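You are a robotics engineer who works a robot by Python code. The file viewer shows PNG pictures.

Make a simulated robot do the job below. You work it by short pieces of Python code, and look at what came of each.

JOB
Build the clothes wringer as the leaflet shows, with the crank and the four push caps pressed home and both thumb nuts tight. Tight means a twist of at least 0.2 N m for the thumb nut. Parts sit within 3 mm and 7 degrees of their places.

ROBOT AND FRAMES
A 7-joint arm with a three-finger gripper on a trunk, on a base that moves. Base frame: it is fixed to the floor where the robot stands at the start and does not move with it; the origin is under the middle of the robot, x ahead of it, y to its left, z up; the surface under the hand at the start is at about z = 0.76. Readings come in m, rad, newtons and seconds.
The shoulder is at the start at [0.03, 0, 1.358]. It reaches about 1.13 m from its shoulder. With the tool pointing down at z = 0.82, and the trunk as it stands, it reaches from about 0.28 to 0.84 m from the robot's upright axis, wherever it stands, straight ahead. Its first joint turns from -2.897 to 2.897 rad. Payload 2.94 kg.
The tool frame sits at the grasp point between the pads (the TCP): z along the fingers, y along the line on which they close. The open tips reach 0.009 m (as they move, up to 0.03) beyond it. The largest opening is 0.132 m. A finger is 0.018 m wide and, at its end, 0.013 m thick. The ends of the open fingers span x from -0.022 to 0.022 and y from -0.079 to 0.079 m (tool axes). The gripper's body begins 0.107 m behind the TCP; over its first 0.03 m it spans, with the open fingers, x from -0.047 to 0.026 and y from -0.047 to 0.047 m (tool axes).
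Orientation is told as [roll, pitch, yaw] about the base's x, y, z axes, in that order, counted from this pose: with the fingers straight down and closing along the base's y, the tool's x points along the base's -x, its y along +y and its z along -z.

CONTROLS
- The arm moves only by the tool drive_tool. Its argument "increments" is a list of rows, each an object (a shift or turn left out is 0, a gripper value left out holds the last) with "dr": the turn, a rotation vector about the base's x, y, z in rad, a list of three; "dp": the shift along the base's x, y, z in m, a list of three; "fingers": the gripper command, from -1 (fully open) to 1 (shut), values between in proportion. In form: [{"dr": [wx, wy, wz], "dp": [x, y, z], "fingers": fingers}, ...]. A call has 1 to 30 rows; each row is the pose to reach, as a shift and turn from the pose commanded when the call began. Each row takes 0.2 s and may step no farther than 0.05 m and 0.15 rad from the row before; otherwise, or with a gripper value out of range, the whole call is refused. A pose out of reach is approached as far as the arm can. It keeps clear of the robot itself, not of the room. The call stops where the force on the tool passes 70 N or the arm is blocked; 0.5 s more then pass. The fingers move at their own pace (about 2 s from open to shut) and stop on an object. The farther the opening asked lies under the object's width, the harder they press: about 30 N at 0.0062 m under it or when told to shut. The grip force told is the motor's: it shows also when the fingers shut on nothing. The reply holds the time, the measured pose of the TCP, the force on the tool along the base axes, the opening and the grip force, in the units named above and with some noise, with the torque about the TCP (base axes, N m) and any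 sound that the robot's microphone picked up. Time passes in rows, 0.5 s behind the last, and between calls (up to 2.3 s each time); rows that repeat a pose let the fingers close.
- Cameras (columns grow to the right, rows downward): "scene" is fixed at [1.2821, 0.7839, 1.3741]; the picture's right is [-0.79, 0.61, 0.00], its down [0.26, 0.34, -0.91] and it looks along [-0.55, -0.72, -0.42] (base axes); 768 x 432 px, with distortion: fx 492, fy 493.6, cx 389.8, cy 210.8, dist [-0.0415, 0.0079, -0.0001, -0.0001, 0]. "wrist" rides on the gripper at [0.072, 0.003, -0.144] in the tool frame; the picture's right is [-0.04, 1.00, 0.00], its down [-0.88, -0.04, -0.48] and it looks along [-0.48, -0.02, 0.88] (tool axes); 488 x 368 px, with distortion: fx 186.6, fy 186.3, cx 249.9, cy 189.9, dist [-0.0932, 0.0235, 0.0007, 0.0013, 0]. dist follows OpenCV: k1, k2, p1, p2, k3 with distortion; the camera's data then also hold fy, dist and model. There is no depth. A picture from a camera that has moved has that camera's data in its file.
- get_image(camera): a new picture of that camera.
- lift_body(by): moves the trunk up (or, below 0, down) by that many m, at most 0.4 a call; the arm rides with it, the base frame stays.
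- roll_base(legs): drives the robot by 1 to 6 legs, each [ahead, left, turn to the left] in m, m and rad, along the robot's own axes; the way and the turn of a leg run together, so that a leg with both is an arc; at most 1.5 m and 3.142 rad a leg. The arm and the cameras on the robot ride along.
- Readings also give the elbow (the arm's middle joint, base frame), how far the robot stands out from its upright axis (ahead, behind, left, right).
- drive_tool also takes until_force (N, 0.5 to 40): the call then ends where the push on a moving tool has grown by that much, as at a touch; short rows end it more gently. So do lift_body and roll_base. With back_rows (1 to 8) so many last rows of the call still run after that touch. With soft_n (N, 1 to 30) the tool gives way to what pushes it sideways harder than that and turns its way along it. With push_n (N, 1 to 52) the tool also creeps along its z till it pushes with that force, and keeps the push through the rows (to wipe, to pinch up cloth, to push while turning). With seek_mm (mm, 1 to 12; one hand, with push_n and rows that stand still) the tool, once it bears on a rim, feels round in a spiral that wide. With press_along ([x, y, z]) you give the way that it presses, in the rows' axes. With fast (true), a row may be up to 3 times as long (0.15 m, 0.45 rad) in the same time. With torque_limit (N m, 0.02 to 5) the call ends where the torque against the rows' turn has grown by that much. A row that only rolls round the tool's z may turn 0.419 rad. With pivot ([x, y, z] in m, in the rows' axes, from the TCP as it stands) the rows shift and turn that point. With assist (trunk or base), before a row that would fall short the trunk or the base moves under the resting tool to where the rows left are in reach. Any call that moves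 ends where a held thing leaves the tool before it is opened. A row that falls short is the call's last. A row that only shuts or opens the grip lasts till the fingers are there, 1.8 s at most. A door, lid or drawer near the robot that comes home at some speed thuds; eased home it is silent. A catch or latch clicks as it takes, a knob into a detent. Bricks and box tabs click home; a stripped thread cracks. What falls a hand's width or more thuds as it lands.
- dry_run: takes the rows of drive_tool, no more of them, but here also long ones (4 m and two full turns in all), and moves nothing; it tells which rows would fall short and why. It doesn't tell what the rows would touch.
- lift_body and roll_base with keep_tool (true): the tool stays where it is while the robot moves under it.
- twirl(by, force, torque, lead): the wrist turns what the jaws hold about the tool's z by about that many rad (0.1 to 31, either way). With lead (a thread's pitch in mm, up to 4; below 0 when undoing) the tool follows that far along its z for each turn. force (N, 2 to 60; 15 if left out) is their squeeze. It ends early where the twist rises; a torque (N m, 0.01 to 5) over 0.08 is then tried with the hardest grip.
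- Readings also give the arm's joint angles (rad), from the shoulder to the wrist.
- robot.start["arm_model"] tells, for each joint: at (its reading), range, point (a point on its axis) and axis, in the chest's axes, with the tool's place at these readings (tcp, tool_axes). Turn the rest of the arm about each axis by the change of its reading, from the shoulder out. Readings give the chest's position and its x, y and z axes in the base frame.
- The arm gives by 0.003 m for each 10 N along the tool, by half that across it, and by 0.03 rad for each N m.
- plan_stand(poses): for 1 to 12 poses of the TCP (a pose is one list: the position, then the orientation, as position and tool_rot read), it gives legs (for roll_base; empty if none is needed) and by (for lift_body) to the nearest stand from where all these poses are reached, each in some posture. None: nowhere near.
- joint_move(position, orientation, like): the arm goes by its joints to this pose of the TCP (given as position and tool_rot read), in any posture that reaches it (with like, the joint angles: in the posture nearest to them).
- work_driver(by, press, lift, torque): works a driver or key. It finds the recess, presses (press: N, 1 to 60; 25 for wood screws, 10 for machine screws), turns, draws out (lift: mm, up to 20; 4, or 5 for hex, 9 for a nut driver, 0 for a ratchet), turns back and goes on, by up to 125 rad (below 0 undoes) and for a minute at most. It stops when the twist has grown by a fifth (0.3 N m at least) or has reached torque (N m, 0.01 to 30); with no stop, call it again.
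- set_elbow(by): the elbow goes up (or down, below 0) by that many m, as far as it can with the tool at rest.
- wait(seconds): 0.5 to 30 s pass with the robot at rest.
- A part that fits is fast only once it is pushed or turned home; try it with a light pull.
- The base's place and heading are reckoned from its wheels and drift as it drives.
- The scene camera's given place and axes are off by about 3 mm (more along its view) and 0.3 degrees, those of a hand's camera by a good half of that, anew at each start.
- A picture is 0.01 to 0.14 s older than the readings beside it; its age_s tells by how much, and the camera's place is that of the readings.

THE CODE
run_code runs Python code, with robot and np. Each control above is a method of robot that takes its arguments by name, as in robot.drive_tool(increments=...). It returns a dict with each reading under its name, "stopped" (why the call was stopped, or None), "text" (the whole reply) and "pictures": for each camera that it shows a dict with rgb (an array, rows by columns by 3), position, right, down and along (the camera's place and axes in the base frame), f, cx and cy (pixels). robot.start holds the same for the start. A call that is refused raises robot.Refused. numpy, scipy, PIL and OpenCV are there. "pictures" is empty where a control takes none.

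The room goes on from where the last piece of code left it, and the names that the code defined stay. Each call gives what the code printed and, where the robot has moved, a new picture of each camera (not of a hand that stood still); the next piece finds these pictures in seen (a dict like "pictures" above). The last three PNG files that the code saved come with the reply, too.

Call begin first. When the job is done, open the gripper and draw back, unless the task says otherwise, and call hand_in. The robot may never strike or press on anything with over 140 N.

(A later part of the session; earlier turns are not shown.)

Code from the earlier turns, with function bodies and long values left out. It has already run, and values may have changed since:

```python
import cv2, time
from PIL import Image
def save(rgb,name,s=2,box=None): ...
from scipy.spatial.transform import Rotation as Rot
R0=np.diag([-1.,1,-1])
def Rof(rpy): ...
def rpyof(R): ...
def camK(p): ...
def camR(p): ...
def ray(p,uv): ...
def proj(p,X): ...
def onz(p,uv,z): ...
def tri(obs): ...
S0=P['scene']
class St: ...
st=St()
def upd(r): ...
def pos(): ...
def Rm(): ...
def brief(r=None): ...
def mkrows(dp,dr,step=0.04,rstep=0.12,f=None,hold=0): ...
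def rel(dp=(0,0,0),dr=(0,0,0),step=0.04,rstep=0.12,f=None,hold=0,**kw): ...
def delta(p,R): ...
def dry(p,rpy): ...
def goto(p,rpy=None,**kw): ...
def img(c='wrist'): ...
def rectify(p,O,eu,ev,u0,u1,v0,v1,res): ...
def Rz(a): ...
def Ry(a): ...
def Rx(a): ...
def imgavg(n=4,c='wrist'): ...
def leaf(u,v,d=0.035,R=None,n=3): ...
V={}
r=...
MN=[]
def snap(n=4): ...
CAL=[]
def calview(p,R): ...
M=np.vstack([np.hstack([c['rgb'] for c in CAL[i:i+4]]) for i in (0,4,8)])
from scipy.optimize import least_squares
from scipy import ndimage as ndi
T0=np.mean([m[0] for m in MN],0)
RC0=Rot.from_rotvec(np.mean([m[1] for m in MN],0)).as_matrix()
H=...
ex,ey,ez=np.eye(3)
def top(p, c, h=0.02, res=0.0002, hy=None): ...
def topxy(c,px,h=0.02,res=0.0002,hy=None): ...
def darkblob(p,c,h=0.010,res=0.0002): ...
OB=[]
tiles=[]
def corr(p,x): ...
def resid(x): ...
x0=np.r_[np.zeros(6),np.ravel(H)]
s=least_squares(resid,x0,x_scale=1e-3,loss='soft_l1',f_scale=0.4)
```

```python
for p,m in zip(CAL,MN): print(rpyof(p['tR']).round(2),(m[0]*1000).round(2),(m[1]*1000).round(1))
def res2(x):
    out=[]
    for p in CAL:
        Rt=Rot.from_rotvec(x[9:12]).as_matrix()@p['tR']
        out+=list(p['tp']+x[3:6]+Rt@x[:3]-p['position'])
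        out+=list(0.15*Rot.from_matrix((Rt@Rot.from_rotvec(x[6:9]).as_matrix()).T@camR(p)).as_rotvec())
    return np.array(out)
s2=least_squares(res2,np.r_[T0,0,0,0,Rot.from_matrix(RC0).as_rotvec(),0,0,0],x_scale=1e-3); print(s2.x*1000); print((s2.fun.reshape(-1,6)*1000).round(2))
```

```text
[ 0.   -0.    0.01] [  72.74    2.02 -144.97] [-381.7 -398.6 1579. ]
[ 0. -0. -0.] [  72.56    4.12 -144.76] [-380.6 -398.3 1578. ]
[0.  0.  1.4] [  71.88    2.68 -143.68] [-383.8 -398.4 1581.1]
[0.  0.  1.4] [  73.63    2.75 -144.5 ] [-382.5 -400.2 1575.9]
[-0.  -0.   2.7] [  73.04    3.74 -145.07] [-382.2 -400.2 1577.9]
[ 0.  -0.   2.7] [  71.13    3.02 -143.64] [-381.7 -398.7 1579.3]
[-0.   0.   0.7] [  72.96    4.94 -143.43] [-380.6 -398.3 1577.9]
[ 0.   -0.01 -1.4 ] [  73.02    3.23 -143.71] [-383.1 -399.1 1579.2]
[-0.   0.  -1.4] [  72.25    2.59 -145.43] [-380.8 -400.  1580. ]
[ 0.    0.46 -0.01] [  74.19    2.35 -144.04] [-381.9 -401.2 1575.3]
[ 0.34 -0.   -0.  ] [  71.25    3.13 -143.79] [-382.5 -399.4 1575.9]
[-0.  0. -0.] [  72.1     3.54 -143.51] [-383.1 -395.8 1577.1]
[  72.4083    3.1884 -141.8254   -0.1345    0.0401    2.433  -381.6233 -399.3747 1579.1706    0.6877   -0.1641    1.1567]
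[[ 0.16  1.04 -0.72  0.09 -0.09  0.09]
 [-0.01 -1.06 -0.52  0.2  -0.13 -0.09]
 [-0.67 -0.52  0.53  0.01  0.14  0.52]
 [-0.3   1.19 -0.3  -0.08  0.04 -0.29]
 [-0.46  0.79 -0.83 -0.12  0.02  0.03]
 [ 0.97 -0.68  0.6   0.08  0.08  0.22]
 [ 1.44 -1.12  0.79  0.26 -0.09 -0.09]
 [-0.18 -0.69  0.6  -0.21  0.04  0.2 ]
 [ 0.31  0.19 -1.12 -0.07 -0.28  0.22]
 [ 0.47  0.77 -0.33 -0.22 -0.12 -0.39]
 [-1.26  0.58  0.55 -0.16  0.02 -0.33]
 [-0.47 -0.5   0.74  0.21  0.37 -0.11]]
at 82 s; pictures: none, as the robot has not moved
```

```python
TST=[]
for i in range(10):
    rel([0.004,0,0],hold=4); p=snap(4); TST.append(p)
    print((p['tp']*1000).round(1),(p['position']*1000).round(1),rpyof(p['tR'])*1000,(rpyof(camR(p)@RC0.T)*1000).round(1), st.r['joint angles'])
for p in TST:
    print([ (darkblob(p,h)[0][0][:2]*1000).round(2) for h in H[2:]])
```

```text
[604.  130.9 928.7] [ 531.9  132.6 1074.2] [-2.  0. -1.] [-2.3 -0.9  1.3] [-0.222, 0.799, 0.452, 1.499, 0.0, 0.387, 0.222]
[607.  131.  928.1] [ 536.7  132.9 1073.4] [-2.  0. -1.] [-1.   0.4  0.2] [-0.22, 0.806, 0.447, 1.489, 0.0, 0.394, 0.22]
[612.3 130.4 929.8] [ 541.   133.  1073.8] [-2.  0. -1.] [-1.8  2.9  0.9] [-0.218, 0.813, 0.443, 1.478, 0.0, 0.403, 0.218]
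[615.8 130.3 930.4] [ 543.2  134.5 1074.4] [-2.  0. -1.] [-2.8  0.6  0.9] [-0.218, 0.817, 0.44, 1.47, 0.0, 0.41, 0.216]
[619.4 130.3 930.3] [ 549.   134.9 1074.3] [-2.  0. -1.] [ 0.1  0.8 -0.1] [-0.216, 0.826, 0.435, 1.457, 0.0, 0.419, 0.215]
[624.9 131.3 929.1] [ 550.3  134.3 1073.6] [-2.  0. -1.] [-0.6  1.7  0.1] [-0.216, 0.831, 0.431, 1.449, 0.0, 0.426, 0.215]
[627.6 130.4 929.3] [ 556.2  134.4 1073.4] [-2.  0. -1.] [0.1 1.2 0.7] [-0.213, 0.84, 0.426, 1.438, 0.0, 0.433, 0.213]
[631.8 130.  930. ] [ 559.8  134.2 1073.8] [-2.  0. -1.] [-2.2 -0.3  2.4] [-0.213, 0.845, 0.422, 1.429, 0.0, 0.44, 0.211]
[635.3 130.1 927.9] [ 564.   133.3 1074.1] [-2.  0. -1.] [-0.6 -1.3  1. ] [-0.211, 0.852, 0.417, 1.419, 0.0, 0.449, 0.211]
[640.  130.2 928.2] [ 568.9  134.9 1073. ] [-2.  0. -1.] [-2.  -0.4 -1.6] [-0.209, 0.86, 0.414, 1.407, 0.0, 0.456, 0.209]
[array([683.53,  40.46]), array([676.99, 115.78])]
[array([683.5,  41.1]), array([677.33, 116.32])]
[array([682.9 ,  41.07]), array([676.83, 116.12])]
[array([682.52,  41.97]), array([676.37, 117.36])]
[array([683.86,  43.08]), array([677.67, 118.44])]
[array([681.09,  42.03]), array([674.86, 117.07])]
[array([682.8 ,  43.24]), array([676.4 , 118.19])]
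[array([683.98,  41.75]), array([677.49, 116.97])]
[array([684.26,  41.32]), array([677.82, 116.54])]
[array([684.33,  42.2 ]), array([678.06, 117.53])]
at 93 s; pictures: scene, wrist
```

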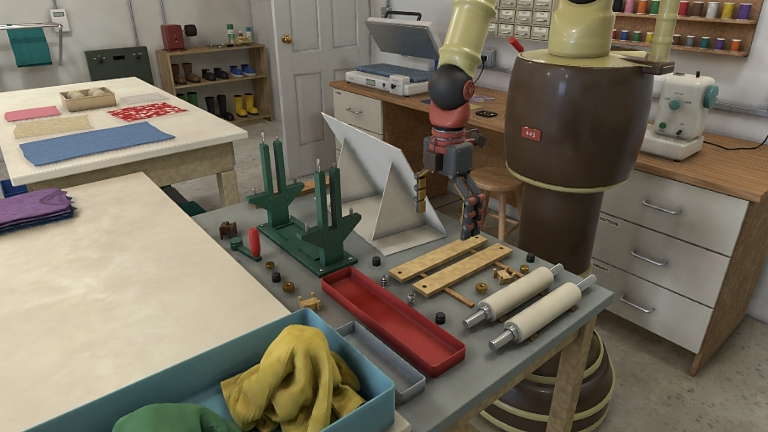

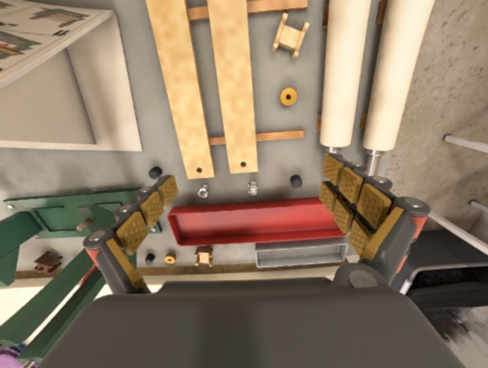

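```python
T0=np.mean([m[0] for m in MN],0); RC0=Rot.from_rotvec(np.mean([m[1] for m in MN],0)).as_matrix(); print(T0)
def mkcam(p,tp,tR,x):
    q=dict(p); q['position']=tp+tR@(T0+x[:3]); Rn=tR@Rot.from_rotvec(x[3:6]).as_matrix()@RC0
    q['right'],q['down'],q['along']=Rn.T; return q
def tpm(p): return 0.5*(p['tp']+p['position']-p['tR']@T0)
HE=s.x[:6].copy(); H=s.x[6:].reshape(4,3)
base=np.mean([tpm(p)-[0.004*i,0,0] for i,p in enumerate(TST)],0)
for i,p in enumerate(TST):
    q=mkcam(p,base+[0.004*i,0,0],p['tR'],HE)
    print([ (darkblob(q,h)[0][0][:2]*1000).round(2) for h in H[2:]])
def darkblob(p,c,h=0.010,res=0.0002,thr=0.75,amin=25e-6,amax=130e-6):
    a=top(p,c,h,res).astype(float); g=a[...,0]
    if (a.sum(2)==0).mean()>0.02: return None,a
    bg=np.percentile(g,70); lo=g.min()
    if lo>0.55*bg: return None,a
    m=g<thr*bg; L,n=ndi.label(m)
    best=None
    for i in range(1,n+1):
        mm=L==i
        if mm[0].any() or mm[-1].any() or mm[:,0].any() or mm[:,-1].any(): continue
        if best is None or mm.sum()>best.sum(): best=mm
    if best is None or not amin<best.sum()*res*res<amax: return None,a
    cy,cx=ndi.center_of_mass(best); a[int(cy),int(cx)]=255
    return (topxy(c,(cx,cy),h,res),2*np.sqrt(best.sum()/np.pi)*res),a
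def calib(VS,HE,H):
    OB=[]
    for j,h in enumerate(H):
        for i,p in enumerate(VS):
            q=mkcam(p,tpm(p),p['tR'],HE); b,a=darkblob(q,h,h=0.008)
            if b is not None: OB.append((i,j,proj(q,b[0])[0],b[1]))
    n=len(VS)
    def resid(x):
        cs=[mkcam(p,tpm(p)+x[18+3*i:21+3*i],p['tR'],x[:6]) for i,p in enumerate(VS)]
        return np.concatenate([(proj(cs[i],x[6+3*j:9+3*j])[0]-uv)/0.12 for i,j,uv,d in OB]+[x[:3]/0.002,x[3:6]/0.003,x[18:]/0.00045])
    s=least_squares(resid,np.r_[HE,np.ravel(H),np.zeros(3*n)],x_scale=1e-3,loss='soft_l1',f_scale=2)
    print(len(OB),s.x[:6]*1000,'\n',s.x[6:18].reshape(4,3),'px',np.std(s.fun[:2*len(OB)])*0.12,'off',np.std(s.x[18:]),np.mean([o[3] for o in OB]))
    print(np.sqrt(np.diag(np.linalg.inv(s.jac.T@s.jac)))[:9]*1000)
    return s.x[:6],s.x[6:18].reshape(4,3)
HE,H=calib(CAL+TST[::3],HE,H); print(np.linalg.norm(H[0]-H[2]),np.linalg.norm(H[1]-H[3]))
```

```text
[ 0.0722  0.0031 -0.1444]
[array([684.23,  44.26]), array([677.32, 119.77])]
[array([684.47,  44.05]), array([677.76, 119.77])]
[array([684.14,  44.1 ]), array([677.63, 119.63])]
[array([684.39,  44.09]), array([677.87, 119.69])]
[array([684.24,  43.97]), array([677.51, 119.63])]
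[array([684.74,  43.44]), array([677.98, 119.01])]
[array([684.38,  44.21]), array([677.51, 119.74])]
[array([685.01,  43.64]), array([678.24, 119.23])]
[array([684.81,  43.86]), array([677.99, 119.4 ])]
[array([684.89,  43.53]), array([678.08, 119.42])]
44 [-1.1626  1.5453 -0.6233 -3.3273  1.83    2.4343] 
 [[0.4244 0.0342 0.7784]
 [0.4177 0.1099 0.7783]
 [0.6846 0.0435 0.7779]
 [0.6779 0.1193 0.7777]] px 0.08799107511487501 off 0.00036268703960659805 0.009738446841159508
[0.3231 0.3213 0.8576 1.0193 1.0405 1.618  0.3638 0.3763 0.9144]
0.2603081660496808 0.26037862445396875
at 93 s; pictures: none, as the robot has not moved
```

```python
st.est=np.array(st.r['position'],float); st.P=0.6e-3**2
def kupd(z,s):
    K=st.P/(st.P+s*s); st.est=st.est+K*(z-st.est); st.P*=(1-K)
def pos(): return st.est.copy()
def upd(r,dp=None,dr=None):
    st.r=r; z=np.array(r['position'],float); st.camfresh=True
    if dp is None or r['stopped']:
        st.est=z; st.P=0.6e-3**2
    else:
        st.est=st.est+dp; st.P+=0.2e-3**2+(0.006*np.linalg.norm(dp))**2+(0.002*np.linalg.norm(dr))**2
        if np.linalg.norm(z-st.est)>3.5*np.sqrt(st.P+0.6e-3**2): st.est=z; st.P=0.6e-3**2
        else: kupd(z,0.6e-3)
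    return r
def wait(s=0.5):
    r=robot.wait(seconds=s); z0=np.array(st.r['position']); st.r=r
    st.est=st.est+ (np.array(r['position'])-z0 if np.linalg.norm(np.array(r['position'])-z0)<0.0004 else 0.5*(np.array(r['position'])-st.est))
    return r
def rel(dp=(0,0,0),dr=(0,0,0),step=0.04,rstep=0.12,f=None,hold=0,**kw):
    dp=np.array(dp,float);dr=np.array(dr,float)
    n=max(1,int(np.ceil(max(np.linalg.norm(dp)/step,np.linalg.norm(dr)/rstep)-1e-9)))
    k=int(np.ceil(n/(30-hold)))
    for i in range(k):
        r=robot.drive_tool(increments=mkrows(dp/k,dr/k,step,rstep,f,hold if i==k-1 else 0),**kw)
        plain=not any(a in kw for a in ('push_n','soft_n','pivot'))
        upd(r,dp/k if plain else None,dr/k)
        extra=[l for l in r['text'].split('\n') if l.split(':')[0] not in STD]
        if extra: print('  >>',' | '.join(extra))
        if r['stopped']: break
    if f is not None: st.f=f
    return r
STD={'clock','position','tool_rot','wrist_force','mean force','wrist_torque','gripper_width','gripper_force','joint angles','elbow','trunk travel left (down, up)','robot x, y, heading','stands out','chest position','chest axes',''}
def brief(r=None):
    r=r or st.r
    print('t',r['clock'],'p',pos().round(4),'rot',r['tool_rot'],'F',r.get('mean force',r['wrist_force']),'T',r['wrist_torque'],'w',r['gripper_width'],'gf',r['gripper_force'],'q',np.round(r['joint angles'],2).tolist())
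def snap(n=6):
    p=imgavg(n); tR=Rm()
    if getattr(st,'camfresh',True): kupd(p['position']-tR@T0,0.65e-3); st.camfresh=False
    p['tp']=pos(); p['tR']=tR; p['w']=st.r['gripper_width']; p['t']=st.r['clock']; p['sig']=np.sqrt(st.P)
    return mkcam(p,p['tp'],tR,HE)
goto([0.62,0.13,1.10],[0,0,0]); brief()
r=upd(robot.roll_base(legs=[[0.17,-0.06,0]])); print(r['text'])
```

```text
>> joints allow a turn about the tool's z of: [2.793, -3.142]
t 94.7 p [0.6198 0.1294 1.101 ] rot [0.0, 0.0, -0.001] F [-0.1, -0.5, 0.0] T [0.01, 0.0, 0.01] w 0.1317 gf 0.1 q [-0.22, 0.53, 0.37, 1.6, 0.0, 0.64, 0.22]
clock: 97.0
position: [0.7878, 0.0688, 1.1018]
tool_rot: [-0.001, -0.001, -0.004]
wrist_force: [0.1, 0.3, 0.7]
wrist_torque: [0.02, 0.01, 0.0]
gripper_width: 0.1317
gripper_force: 0.0
joint angles: [-0.218, 0.531, 0.37, 1.599, 0.0, 0.637, 0.218]
elbow: [0.5076, 0.0073, 1.6793]
trunk travel left (down, up): [-0.445, 0.095]
robot x, y, heading: [0.1699, -0.0609, -0.004]
stands out: [0.677, 0.301, 0.279, 0.27]
chest position: [0.1767, -0.0573, 1.379]
chest axes: [[1.0, -0.0048, -0.0045], [0.0048, 1.0, -0.0023], [0.0045, 0.0022, 1.0]]
at 97 s; pictures: scene, wrist
```

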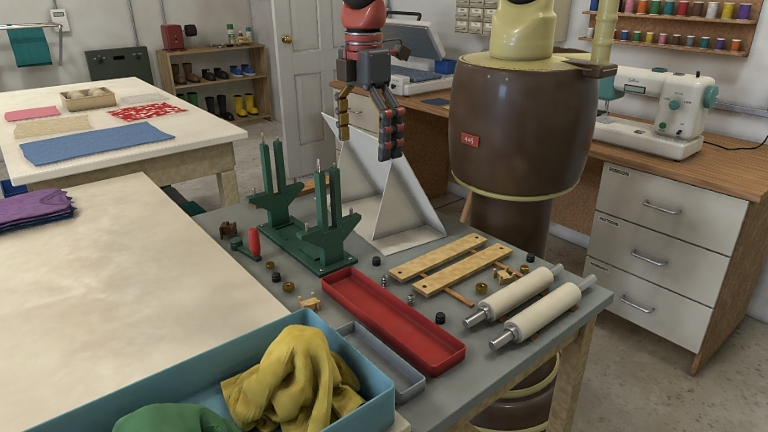

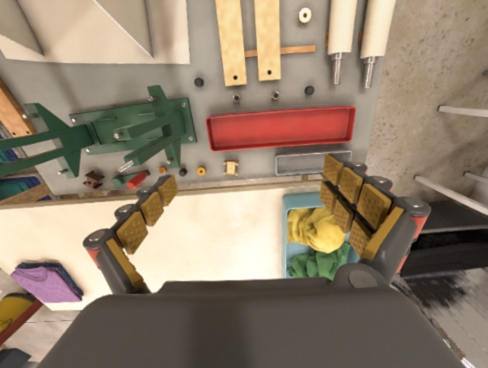

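```python
def un(X,Y,s=3): return (487-((X+0.5)/s-0.5),367-((Y+0.5)/s-0.5))
def sc(X,Y): return (190+(X+0.5)/3.5-0.5,100+(Y+0.5)/3.5-0.5)
print('stud L',tri([(S0,sc(449,207)),(V['l1'],un(1213,572))]))
print('pin L',tri([(S0,sc(505,221)),(V['l1'],un(1221,670))]))
print('stud R',tri([(S0,sc(253,114)),(V['f0'],un(913,468))]))
print('peg LN',tri([(S0,sc(565,377)),(V['l1'],un(1095,787)),(V['f0'],un(510,745))]))
print('peg LF',tri([(S0,sc(408,431)),(V['l1'],un(1031,603)),(V['f0'],un(511,578))]))
print('peg RN',tri([(S0,sc(367,277)),(V['f0'],un(892,682))]))
print('peg RF',tri([(S0,sc(222,310)),(V['f0'],un(846,530)),(V['l1'],un(1345,571))]))
print('cream corner',tri([(S0,(141,172)),(V['f0'],un(1265,401))]))
print('blue corner',tri([(S0,sc(415,731)),(V['l1'],un(668,465))]))
print('leaf TL',tri([(S0,sc(737,173)),(V['f0'],un(257,998))]))
print('leaf TR',tri([(S0,sc(460,43)),(V['f0'],un(1362,950))]))
for uv in [(141,172),(290,313),(220,245)]: print(onz(S0,uv,0.86))
w=snap(); V['l3']=w
Image.fromarray(top(w,[0.72,0.0,0.765],h=0.3,hy=0.45,res=0.0006)).save('a.png')
```

```text
stud L (array([ 0.7944, -0.1074,  1.0259]), [[0.0, 0.0], [-0.0, 0.0]])
pin L (array([ 0.7542, -0.1084,  1.0076]), [[0.2, 0.1], [-0.3, 0.2]])
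stud R (array([ 0.8081, -0.3607,  1.0283]), [[0.6, 0.4], [-0.5, 1.0]])
peg LN (array([ 0.714 , -0.1052,  0.8914]), [[0.7, -0.7], [1.2, 0.7], [-1.0, 0.3]])
peg LF (array([ 0.8355, -0.1012,  0.8891]), [[0.7, -0.6], [1.1, 1.1], [-0.9, -0.4]])
peg RN (array([ 0.7261, -0.3679,  0.8819]), [[0.7, 0.2], [-0.4, 0.8]])
peg RF (array([ 0.8464, -0.3638,  0.8875]), [[1.0, -0.3], [-1.1, 0.3], [1.9, 0.7]])
cream corner (array([ 1.0079, -0.9697,  0.7877]), [[0.1, 0.1], [-0.1, 0.1]])
blue corner (array([0.9739, 0.1494, 0.8656]), [[-0.6, -0.3], [0.3, -0.4]])
leaf TL (array([ 0.6089, -0.0551,  1.0248]), [[0.3, -0.2], [-0.7, 0.9]])
leaf TR (array([ 0.5695, -0.4764,  1.0216]), [[0.8, 0.2], [-0.3, 2.2]])
[ 1.0417 -0.7543  0.86  ]
[1.0011 0.1361 0.86  ]
[ 1.0114 -0.1708  0.86  ]
at 97 s; pictures: a.png
```

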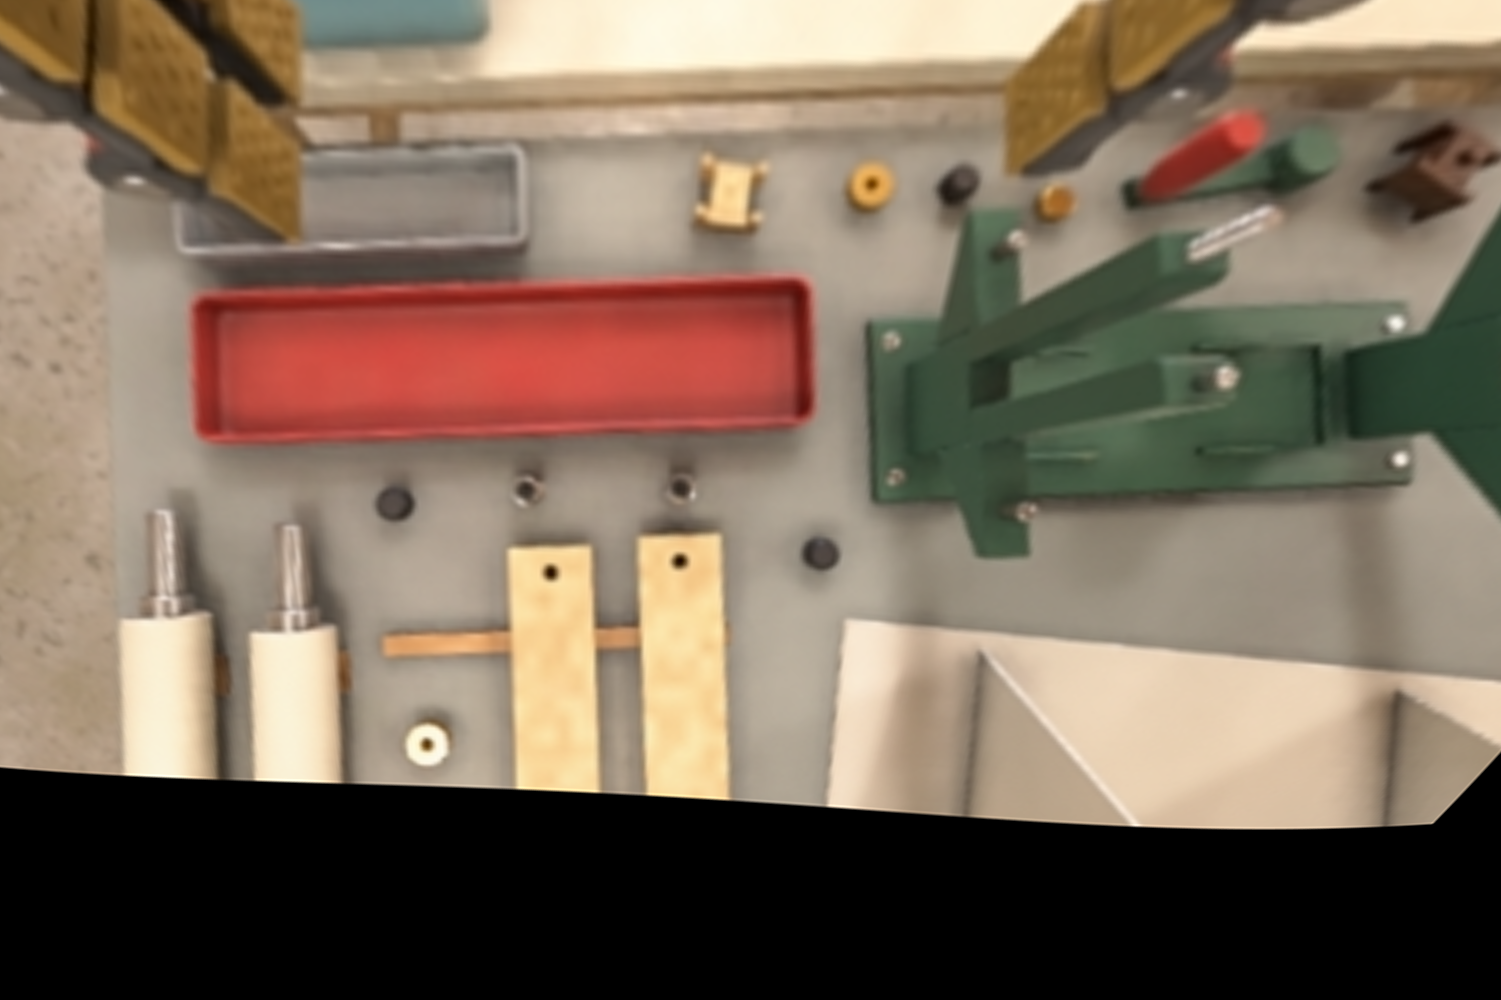

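```python
def grip(f,n=1,**kw):
    r=robot.drive_tool(increments=[dict(fingers=float(f))]*n,**kw); upd(r,np.zeros(3),np.zeros(3)); st.f=f; st.camfresh=False
    extra=[l for l in r['text'].split('\n') if l.split(':')[0] not in STD and not l.startswith('joints allow')]
    if extra: print('  >>',' | '.join(extra))
    return r
STD.add("joints allow a turn about the tool's z of")
def fw(w): return 1-2*w/0.132
goto([0.86,0.27,1.12],[0,0,0.92],hold=2); brief()
G={};ts=[];tw=[]
for wd in [0.132,0.08,0.05,0.02,0.0]:
    grip(fw(wd),3); brief(); w=snap(); s_=imgavg(6,'scene'); G[wd]=(w,s_)
    u,v=proj(s_,pos())[0].astype(int)
    ts.append(cv2.resize(np.ascontiguousarray(np.pad(s_['rgb'],((200,0),(0,0),(0,0)))[v+200-150:v+200+40,u-75:u+75]),None,fx=2.5,fy=2.5,interpolation=cv2.INTER_CUBIC))
    tw.append(cv2.resize(np.ascontiguousarray(np.rot90(w['rgb'][100:310,100:400],2)),None,fx=2,fy=2,interpolation=cv2.INTER_CUBIC))
Image.fromarray(np.hstack(ts)).save('a.png'); Image.fromarray(np.vstack([np.hstack(tw[1:3]),np.hstack(tw[3:5])])).save('b.png')
```

```text
t 100.1 p [0.8617 0.2688 1.118 ] rot [0.004, 0.003, 0.919] F [0.09, 0.19, -0.05] T [0.0, -0.03, -0.01] w 0.1317 gf 0.0 q [-0.46, 0.82, 0.22, 1.18, 0.0, 0.92, -0.46]
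t 100.7 p [0.8617 0.2687 1.118 ] rot [0.004, 0.003, 0.919] F [-0.38, -0.01, -0.23] T [0.01, 0.02, -0.01] w 0.1317 gf 0.1 q [-0.46, 0.82, 0.22, 1.18, 0.0, 0.92, -0.46]
t 102.5 p [0.8616 0.2686 1.1181] rot [0.004, 0.003, 0.919] F [0.13, 0.09, 0.05] T [0.02, -0.02, -0.03] w 0.08 gf 0.0 q [-0.46, 0.82, 0.22, 1.18, 0.0, 0.92, -0.46]
t 103.9 p [0.8617 0.2688 1.1183] rot [0.004, 0.005, 0.919] F [-0.14, -0.27, 0.07] T [0.02, 0.0, 0.0] w 0.0497 gf 0.0 q [-0.46, 0.82, 0.22, 1.18, 0.0, 0.92, -0.46]
t 105.5 p [0.8618 0.2688 1.1183] rot [0.004, -0.001, 0.918] F [0.01, 0.23, -0.07] T [0.02, -0.02, 0.0] w 0.02 gf 0.0 q [-0.46, 0.82, 0.22, 1.18, 0.01, 0.91, -0.47]
t 106.9 p [0.8621 0.2686 1.1179] rot [0.005, 0.001, 0.918] F [0.05, 0.04, -0.15] T [0.02, 0.0, -0.03] w 0.0 gf 23.7 q [-0.46, 0.82, 0.22, 1.18, 0.0, 0.91, -0.46]
at 107 s; pictures: scene, wrist, a.png, b.png
```

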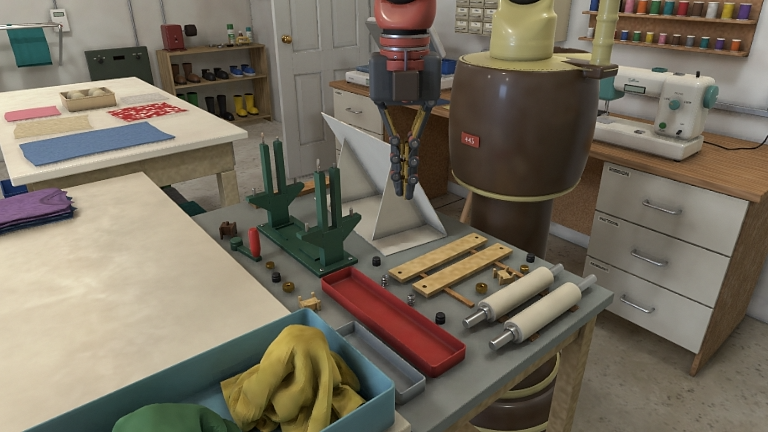

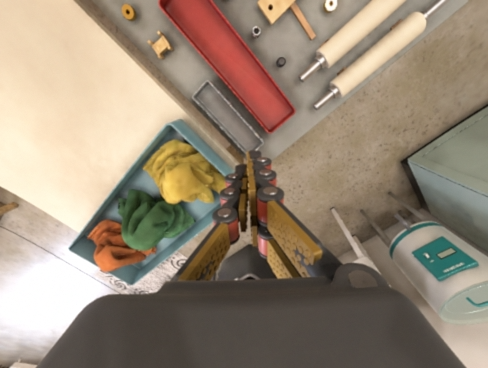

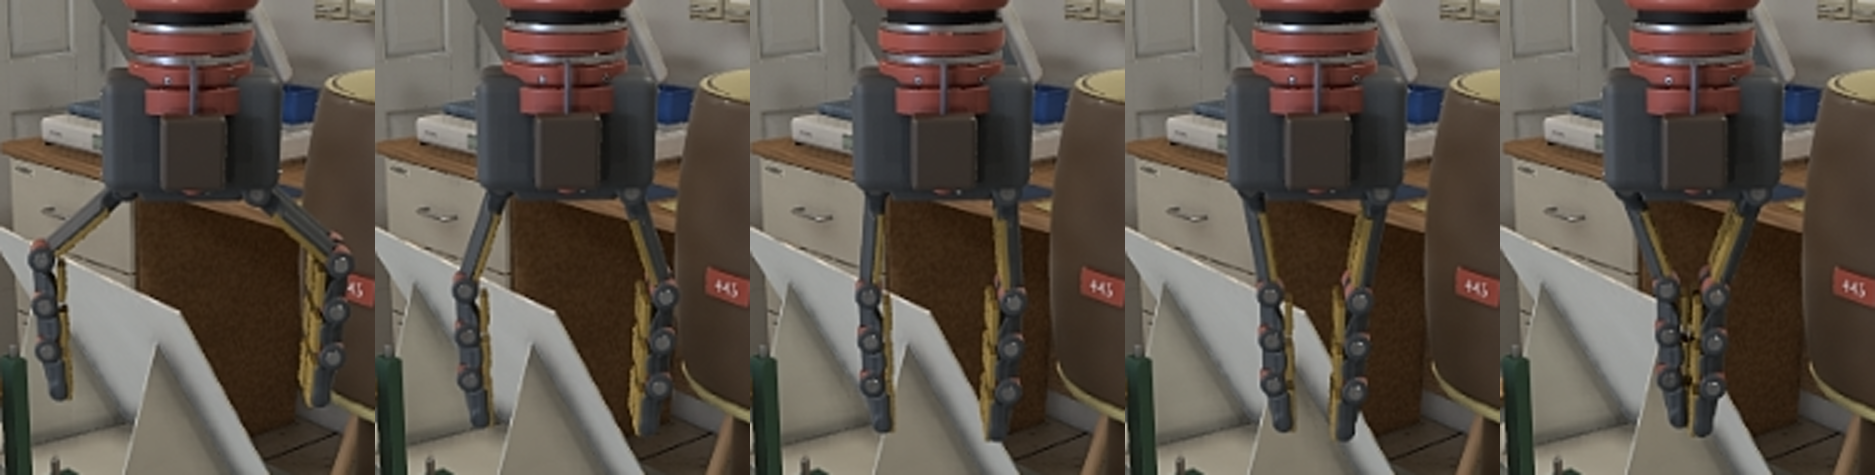

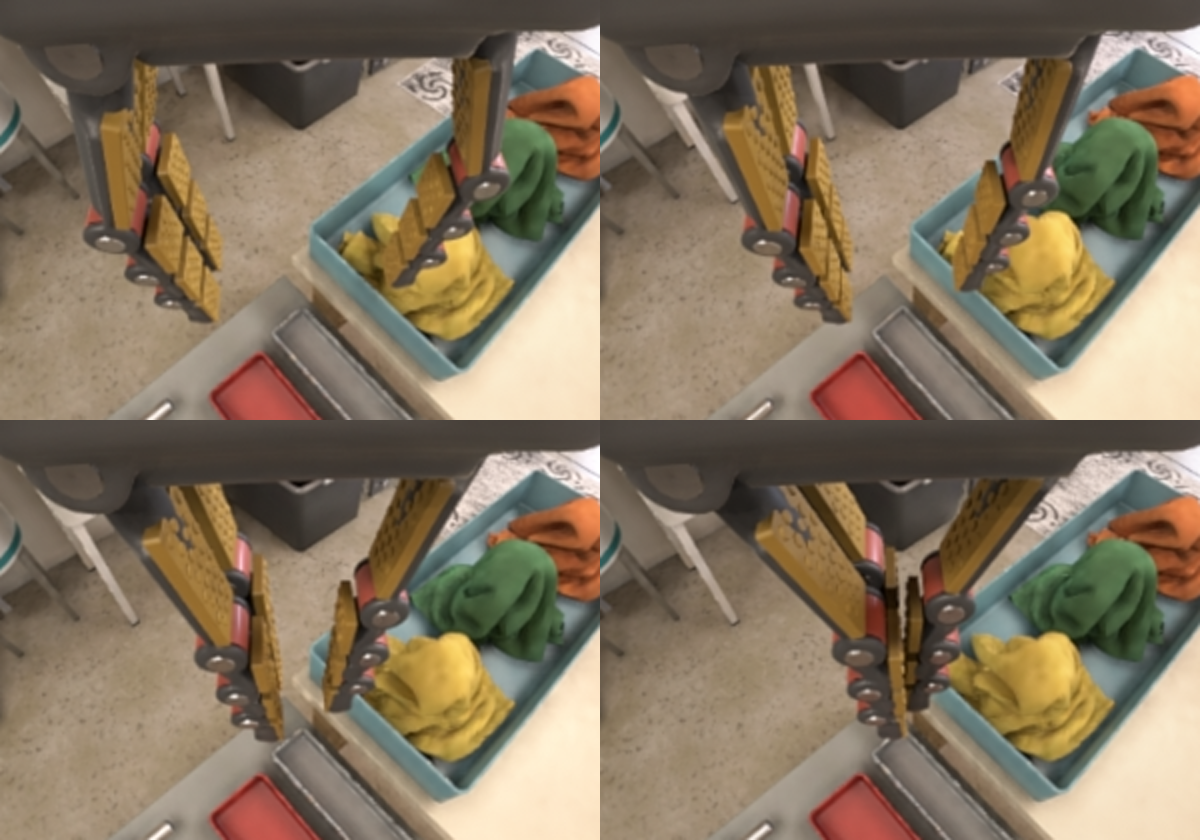

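```python
def tipz(w): return 0.030-0.055*(1-np.sqrt(1-((w/2-0.023)/0.055)**2))
def Rt(yaw=0,pitch=0,roll=0): return Rz(yaw)@Ry(pitch)@Rx(roll)@R0
FV={}
def view(name,p,R,store=FV,n=6,**kw):
    goto(p,R,hold=4,**kw); store[name]=snap(n); brief(); return store[name]
grip(-1,2)
view('L0',[0.80,-0.105,1.06],Rt(0))
view('L1',[0.775,-0.10,1.06],Rt(-1.52))
view('L2',[0.775,-0.035,0.98],Rt(-1.52,-0.6))
view('L3',[0.775,-0.02,0.88],Rt(-1.52,-0.7))
Image.fromarray(cv2.resize(np.vstack([np.hstack([np.rot90(FV[k]['rgb'][:300],2) for k in ks]) for ks in (['L0','L1'],['L2','L3'])]),None,fx=2,fy=2,interpolation=cv2.INTER_CUBIC)).save('a.png')
```

```text
t 113.0 p [ 0.7999 -0.1033  1.06  ] rot [0.002, -0.003, 0.001] F [0.01, -0.48, -0.09] T [-0.01, 0.03, -0.02] w 0.1315 gf 0.1 q [0.07, 0.57, 0.44, 1.56, 0.0, 0.57, -0.08]
t 116.4 p [ 0.7749 -0.1007  1.0607] rot [0.0, -0.003, -1.52] F [-0.1, -0.19, -0.25] T [0.02, 0.03, 0.02] w 0.1315 gf 0.1 q [0.07, 0.51, 0.47, 1.61, -0.0, 0.54, 1.45]
t 119.0 p [ 0.7754 -0.0342  0.9798] rot [-0.001, -0.602, -1.519] F [0.23, 0.16, 0.11] T [-0.04, -0.02, -0.01] w 0.1315 gf 0.1 q [-0.3, 0.72, 0.61, 1.37, -0.86, 0.81, 2.54]
t 120.5 p [ 0.7755 -0.0208  0.8789] rot [-0.008, -0.696, -1.512] F [0.29, -0.06, -0.17] T [-0.02, 0.01, 0.0] w 0.1315 gf 0.0 q [-0.36, 0.97, 0.63, 1.16, -0.92, 0.87, 2.66]
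at 121 s; pictures: scene, wrist, a.png
```

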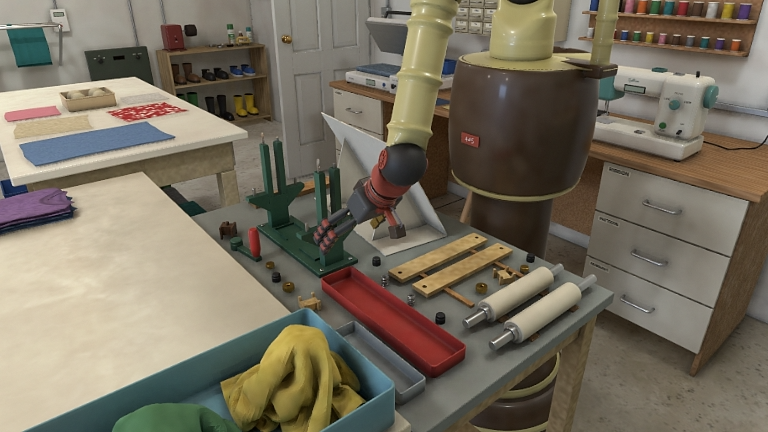

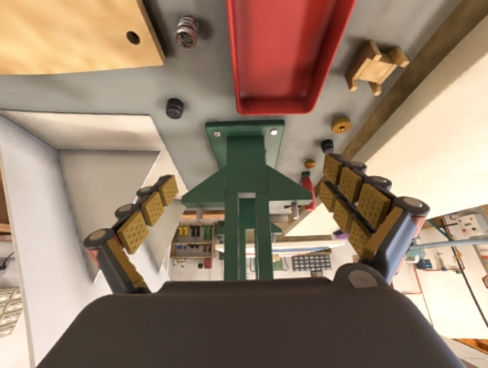

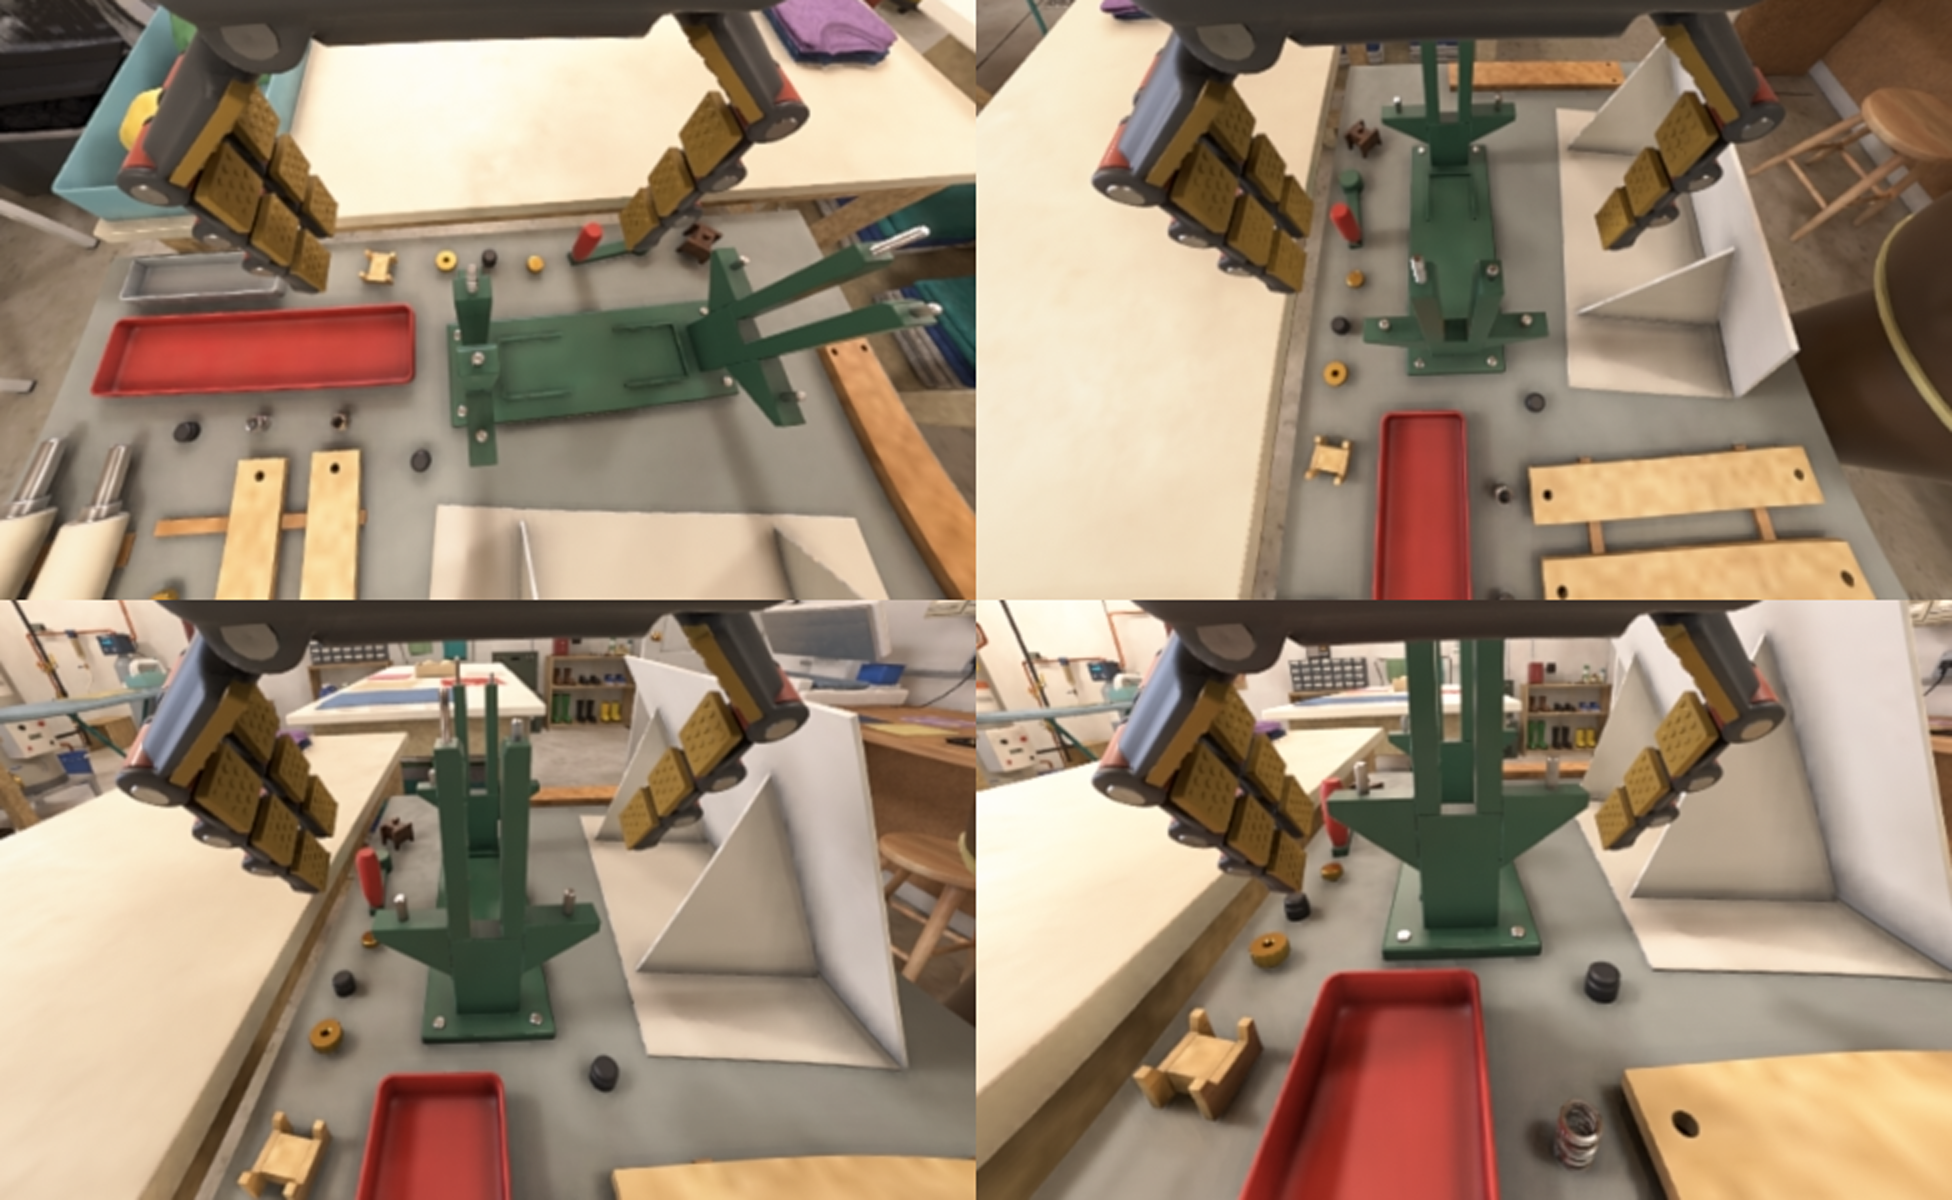

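```python
goto([0.775,0.0,1.0],Rt(-1.52,-0.4)); goto([0.775,-0.02,1.09],Rt(-1.52))
view('M0',[0.80,-0.235,1.07],Rt(0.05))
view('R0',[0.81,-0.365,1.06],Rt(0.05))
view('R1',[0.787,-0.37,1.06],Rt(1.62))
goto([0.79,-0.45,1.06],Rt(1.62,-0.3))
view('R2',[0.79,-0.44,0.98],Rt(1.62,-0.6))
view('R3',[0.79,-0.455,0.88],Rt(1.62,-0.7)); print(st.r['elbow'])
def mosaic(ps,name,cols=2,s=2,crop=300):
    t=[np.rot90(p['rgb'][:crop],2) for p in ps]
    while len(t)%cols: t.append(np.zeros_like(t[0]))
    Image.fromarray(cv2.resize(np.vstack([np.hstack(t[i:i+cols]) for i in range(0,len(t),cols)]),None,fx=s,fy=s,interpolation=cv2.INTER_CUBIC)).save(name)
mosaic([FV[k] for k in ['R0','R1','R2','R3']],'a.png')
```

```text
t 127.8 p [ 0.7991 -0.2356  1.0707] rot [0.0, 0.002, 0.045] F [0.06, -0.27, 0.23] T [-0.03, 0.01, -0.01] w 0.1315 gf 0.1 q [0.28, 0.57, 0.47, 1.45, 0.0, 0.65, -0.33]
t 129.7 p [ 0.8102 -0.3652  1.0602] rot [0.002, 0.0, 0.049] F [-0.04, -0.35, -0.18] T [-0.03, -0.04, 0.02] w 0.1315 gf 0.0 q [0.46, 0.71, 0.41, 1.28, 0.0, 0.74, -0.52]
t 133.4 p [ 0.7865 -0.3684  1.0598] rot [-0.001, -0.004, 1.618] F [-0.03, -0.05, -0.24] T [-0.05, 0.01, -0.04] w 0.1315 gf 0.0 q [0.48, 0.66, 0.44, 1.32, 0.01, 0.7, -2.11]
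t 137.3 p [ 0.7903 -0.4395  0.9809] rot [0.001, -0.597, 1.616] F [0.02, -0.08, 0.0] T [-0.03, 0.0, -0.01] w 0.1315 gf 0.1 q [0.72, 1.26, 0.21, 0.76, 0.42, 1.37, -2.53]
  >> out of reach, approached as far as the arm can: row 3 (row 3: the arm is stretched; short by 0.012 m and 0.017 rad)
t 139.1 p [ 0.7911 -0.4536  0.8907] rot [0.0, -0.692, 1.621] F [0.3, 0.6, -0.3] T [0.03, -0.02, 0.01] w 0.1315 gf 0.0 q [0.75, 1.67, 0.14, 0.22, 0.46, 1.63, -2.48]
[0.5104, -0.3578, 1.2508]
at 139 s; pictures: scene, wrist, a.png
```

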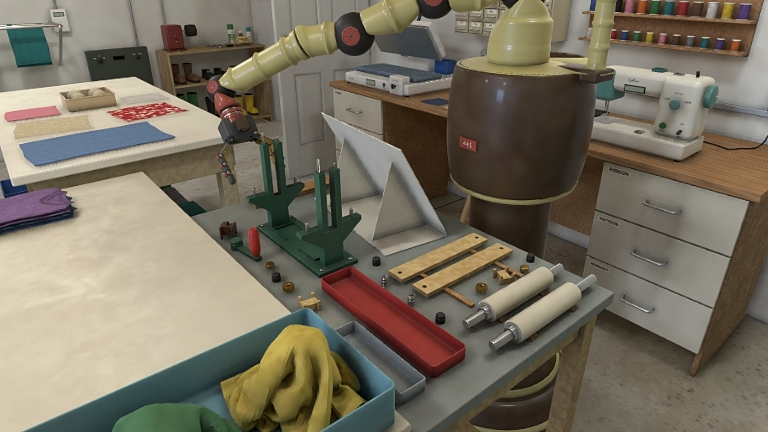

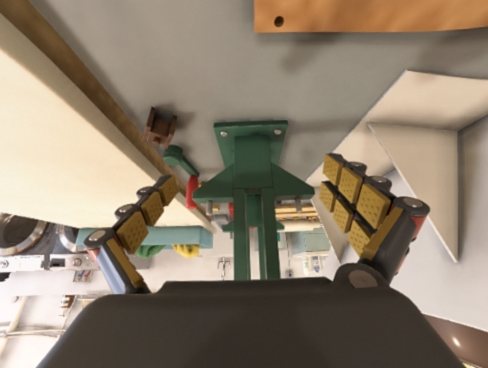

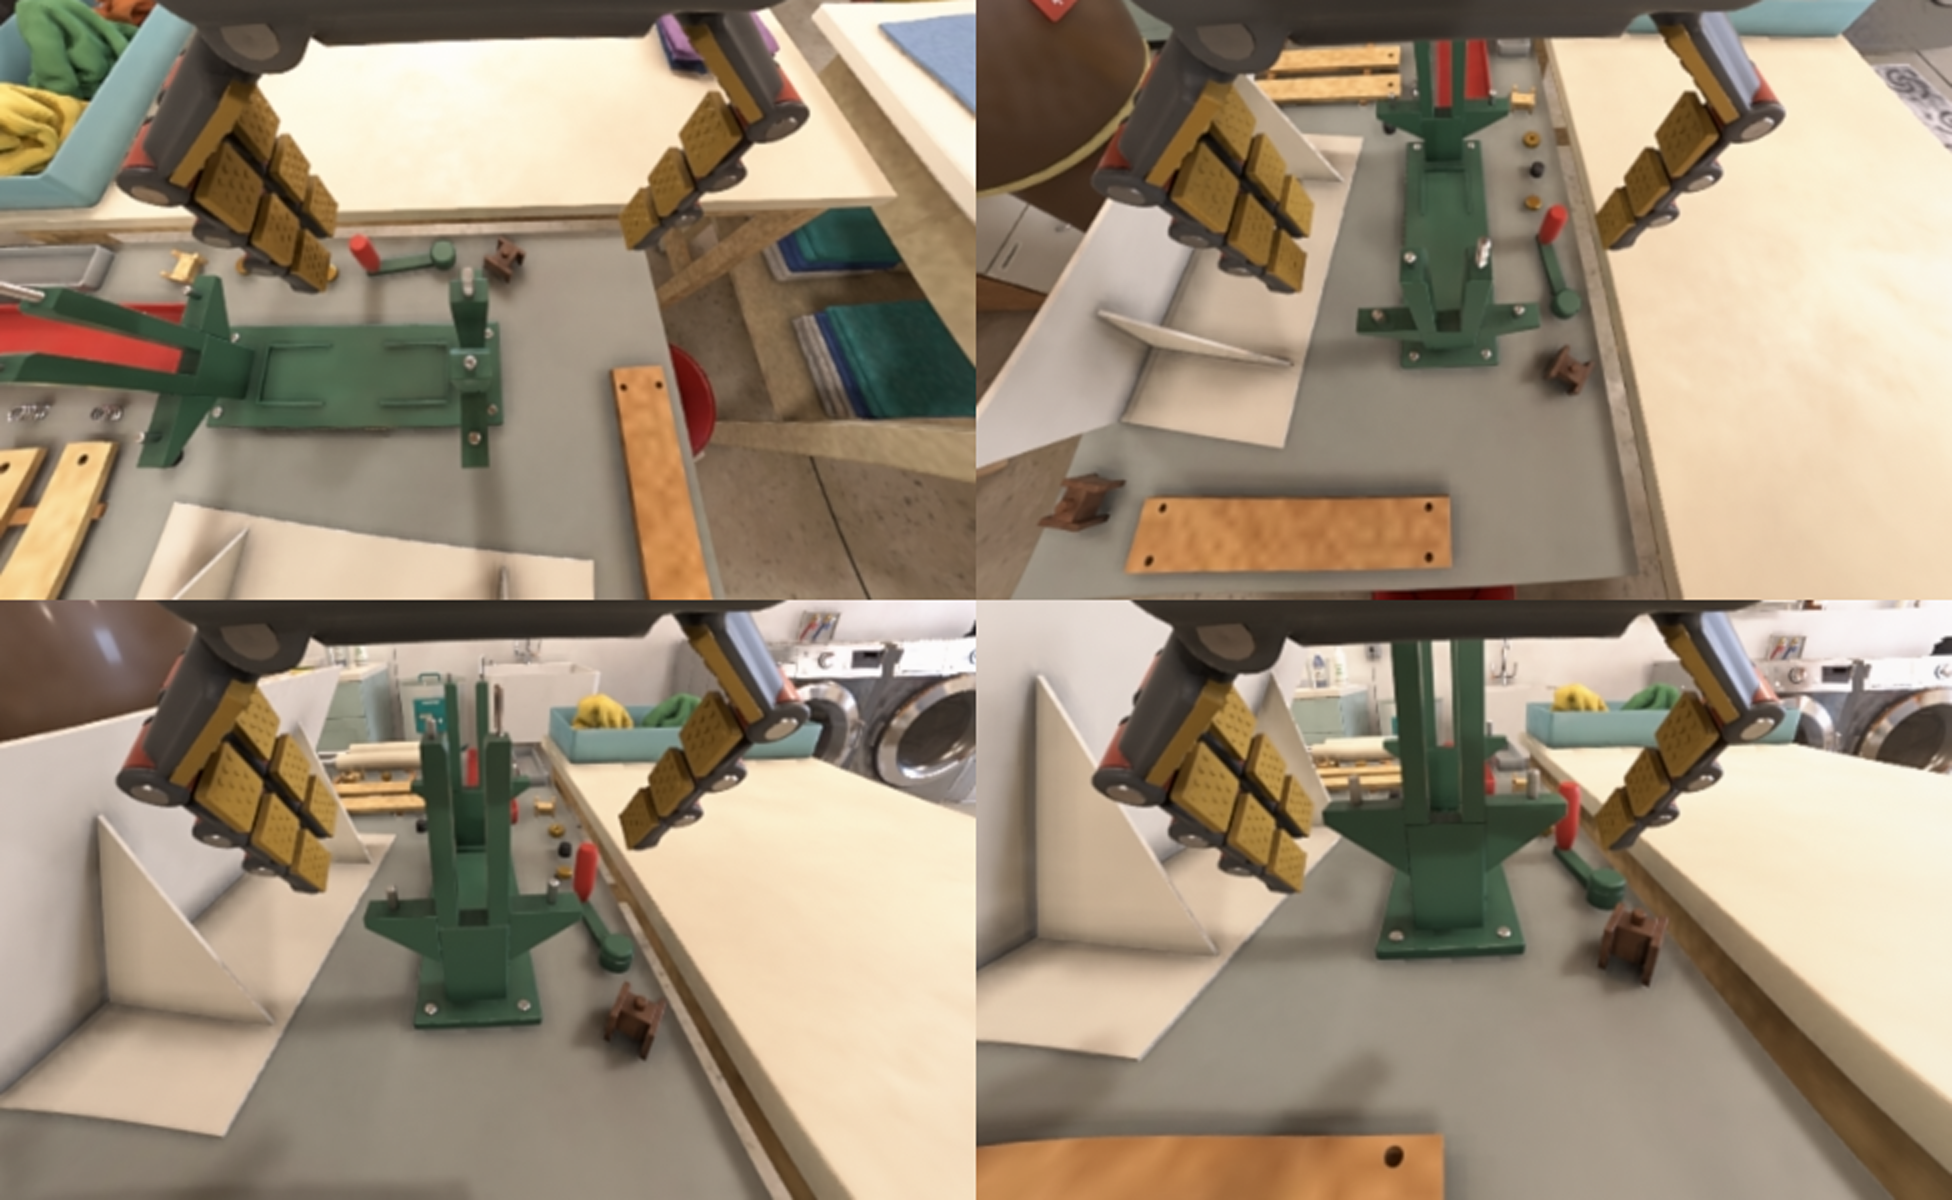

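```python
st.est=np.array(st.r['position']); goto([0.79,-0.46,1.07],Rt(1.62,-0.2)); goto([0.76,-0.42,1.09],Rt(0.6),hold=2); brief()
def mo(X,Y,s=2,crop=300):
    X=X%(488*s);Y=Y%(crop*s)
    return (487-((X+0.5)/s-0.5),crop-1-((Y+0.5)/s-0.5))
pts={
'scrLN':[('L0',461,411),('L1',1492,361),('L2',536,1018),('L3',1518,931),('R0',216,412)],
'scrLF':[('L1',1418,361),('L2',439,1022),('L3',1403,935),('R0',234,338)],
'scrRN':[('L0',729,381),('R0',492,409),('R1',1414,356),('R2',431,1008),('R3',1395,935)],
'scrRF':[('R1',1486,354),('R2',524,1005),('R3',1504,931),('R0',488,334)],
'pegLN':[('L0',481,436),('L1',1527,319),('L2',569,892),('L3',1552,760)],
'pegLF':[('L1',1383,324),('L2',401,899),('L3',1360,764)],
'pegRN':[('R0',474,438),('R1',1377,315),('R2',391,889),('R3',1355,780)],
'pegRF':[('R1',1519,310),('R2',554,883),('R3',1534,773)],
'pinL':[('L0',477,357),('L1',1492,269),('L2',517,721)],
'pinR':[('R0',470,361),('R1',1409,257),('R2',429,718),('L0',938,309)],
'studL':[('L0',470,267),('L1',1416,260),('L2',444,690)],
'studR':[('R0',467,271),('R1',1485,241),('R2',498,686),('L0',925,232)],
}
FP={}
for k,v in pts.items():
    FP[k],e=tri([(FV[n],mo(X,Y)) for n,X,Y in v]); print(k,FP[k],e)
```

```text
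t 144.5 p [ 0.7598 -0.4197  1.09  ] rot [0.005, 0.003, 0.598] F [-0.08, 0.05, 0.22] T [0.01, -0.01, 0.05] w 0.1315 gf 0.0 q [0.57, 0.49, 0.78, 1.06, 0.0, 0.82, -1.17]
scrLN [ 0.7331 -0.0834  0.7751] [[-0.4, 0.1], [0.4, -0.2], [-0.0, -0.2], [-0.9, 0.2], [0.0, 0.2]]
scrLF [ 0.8134 -0.0821  0.7739] [[-0.1, -0.8], [0.2, 0.3], [-1.0, 0.3], [-0.6, 0.6]]
scrRN [ 0.7434 -0.3799  0.7747] [[0.1, 0.3], [0.1, -0.1], [-0.0, -0.1], [0.6, -0.1], [-0.4, 0.0]]
scrRF [ 0.8233 -0.3771  0.774 ] [[-0.1, 0.2], [0.4, 0.2], [0.4, -0.3], [-0.2, 0.5]]
pegLN [ 0.7142 -0.1023  0.8915] [[-0.6, 0.3], [0.6, -0.4], [-0.0, -0.1], [-1.1, 0.4]]
pegLF [ 0.8339 -0.0981  0.8915] [[-0.1, -0.2], [0.9, 0.3], [-0.9, -0.3]]
pegRN [ 0.7225 -0.3622  0.8898] [[0.0, 0.2], [-0.6, 0.2], [0.3, -0.2], [0.7, 0.1]]
pegRF [ 0.8431 -0.3583  0.8901] [[-0.4, -0.0], [0.3, 0.0], [0.2, -0.0]]
pinL [ 0.7544 -0.101   1.013 ] [[-0.8, -0.3], [-0.1, -0.9], [0.3, 0.3]]
pinR [ 0.762  -0.3605  1.0133] [[0.4, -1.0], [-0.6, -0.0], [-0.3, -0.3], [-1.0, 0.0]]
studL [ 0.7943 -0.0992  1.0311] [[-0.6, -0.9], [-0.1, -0.6], [1.0, 0.5]]
studR [ 0.8024 -0.359   1.0305] [[0.3, -1.1], [-0.3, -0.2], [-0.1, 0.1], [-0.1, 0.6]]
at 144 s; pictures: scene, wrist
```

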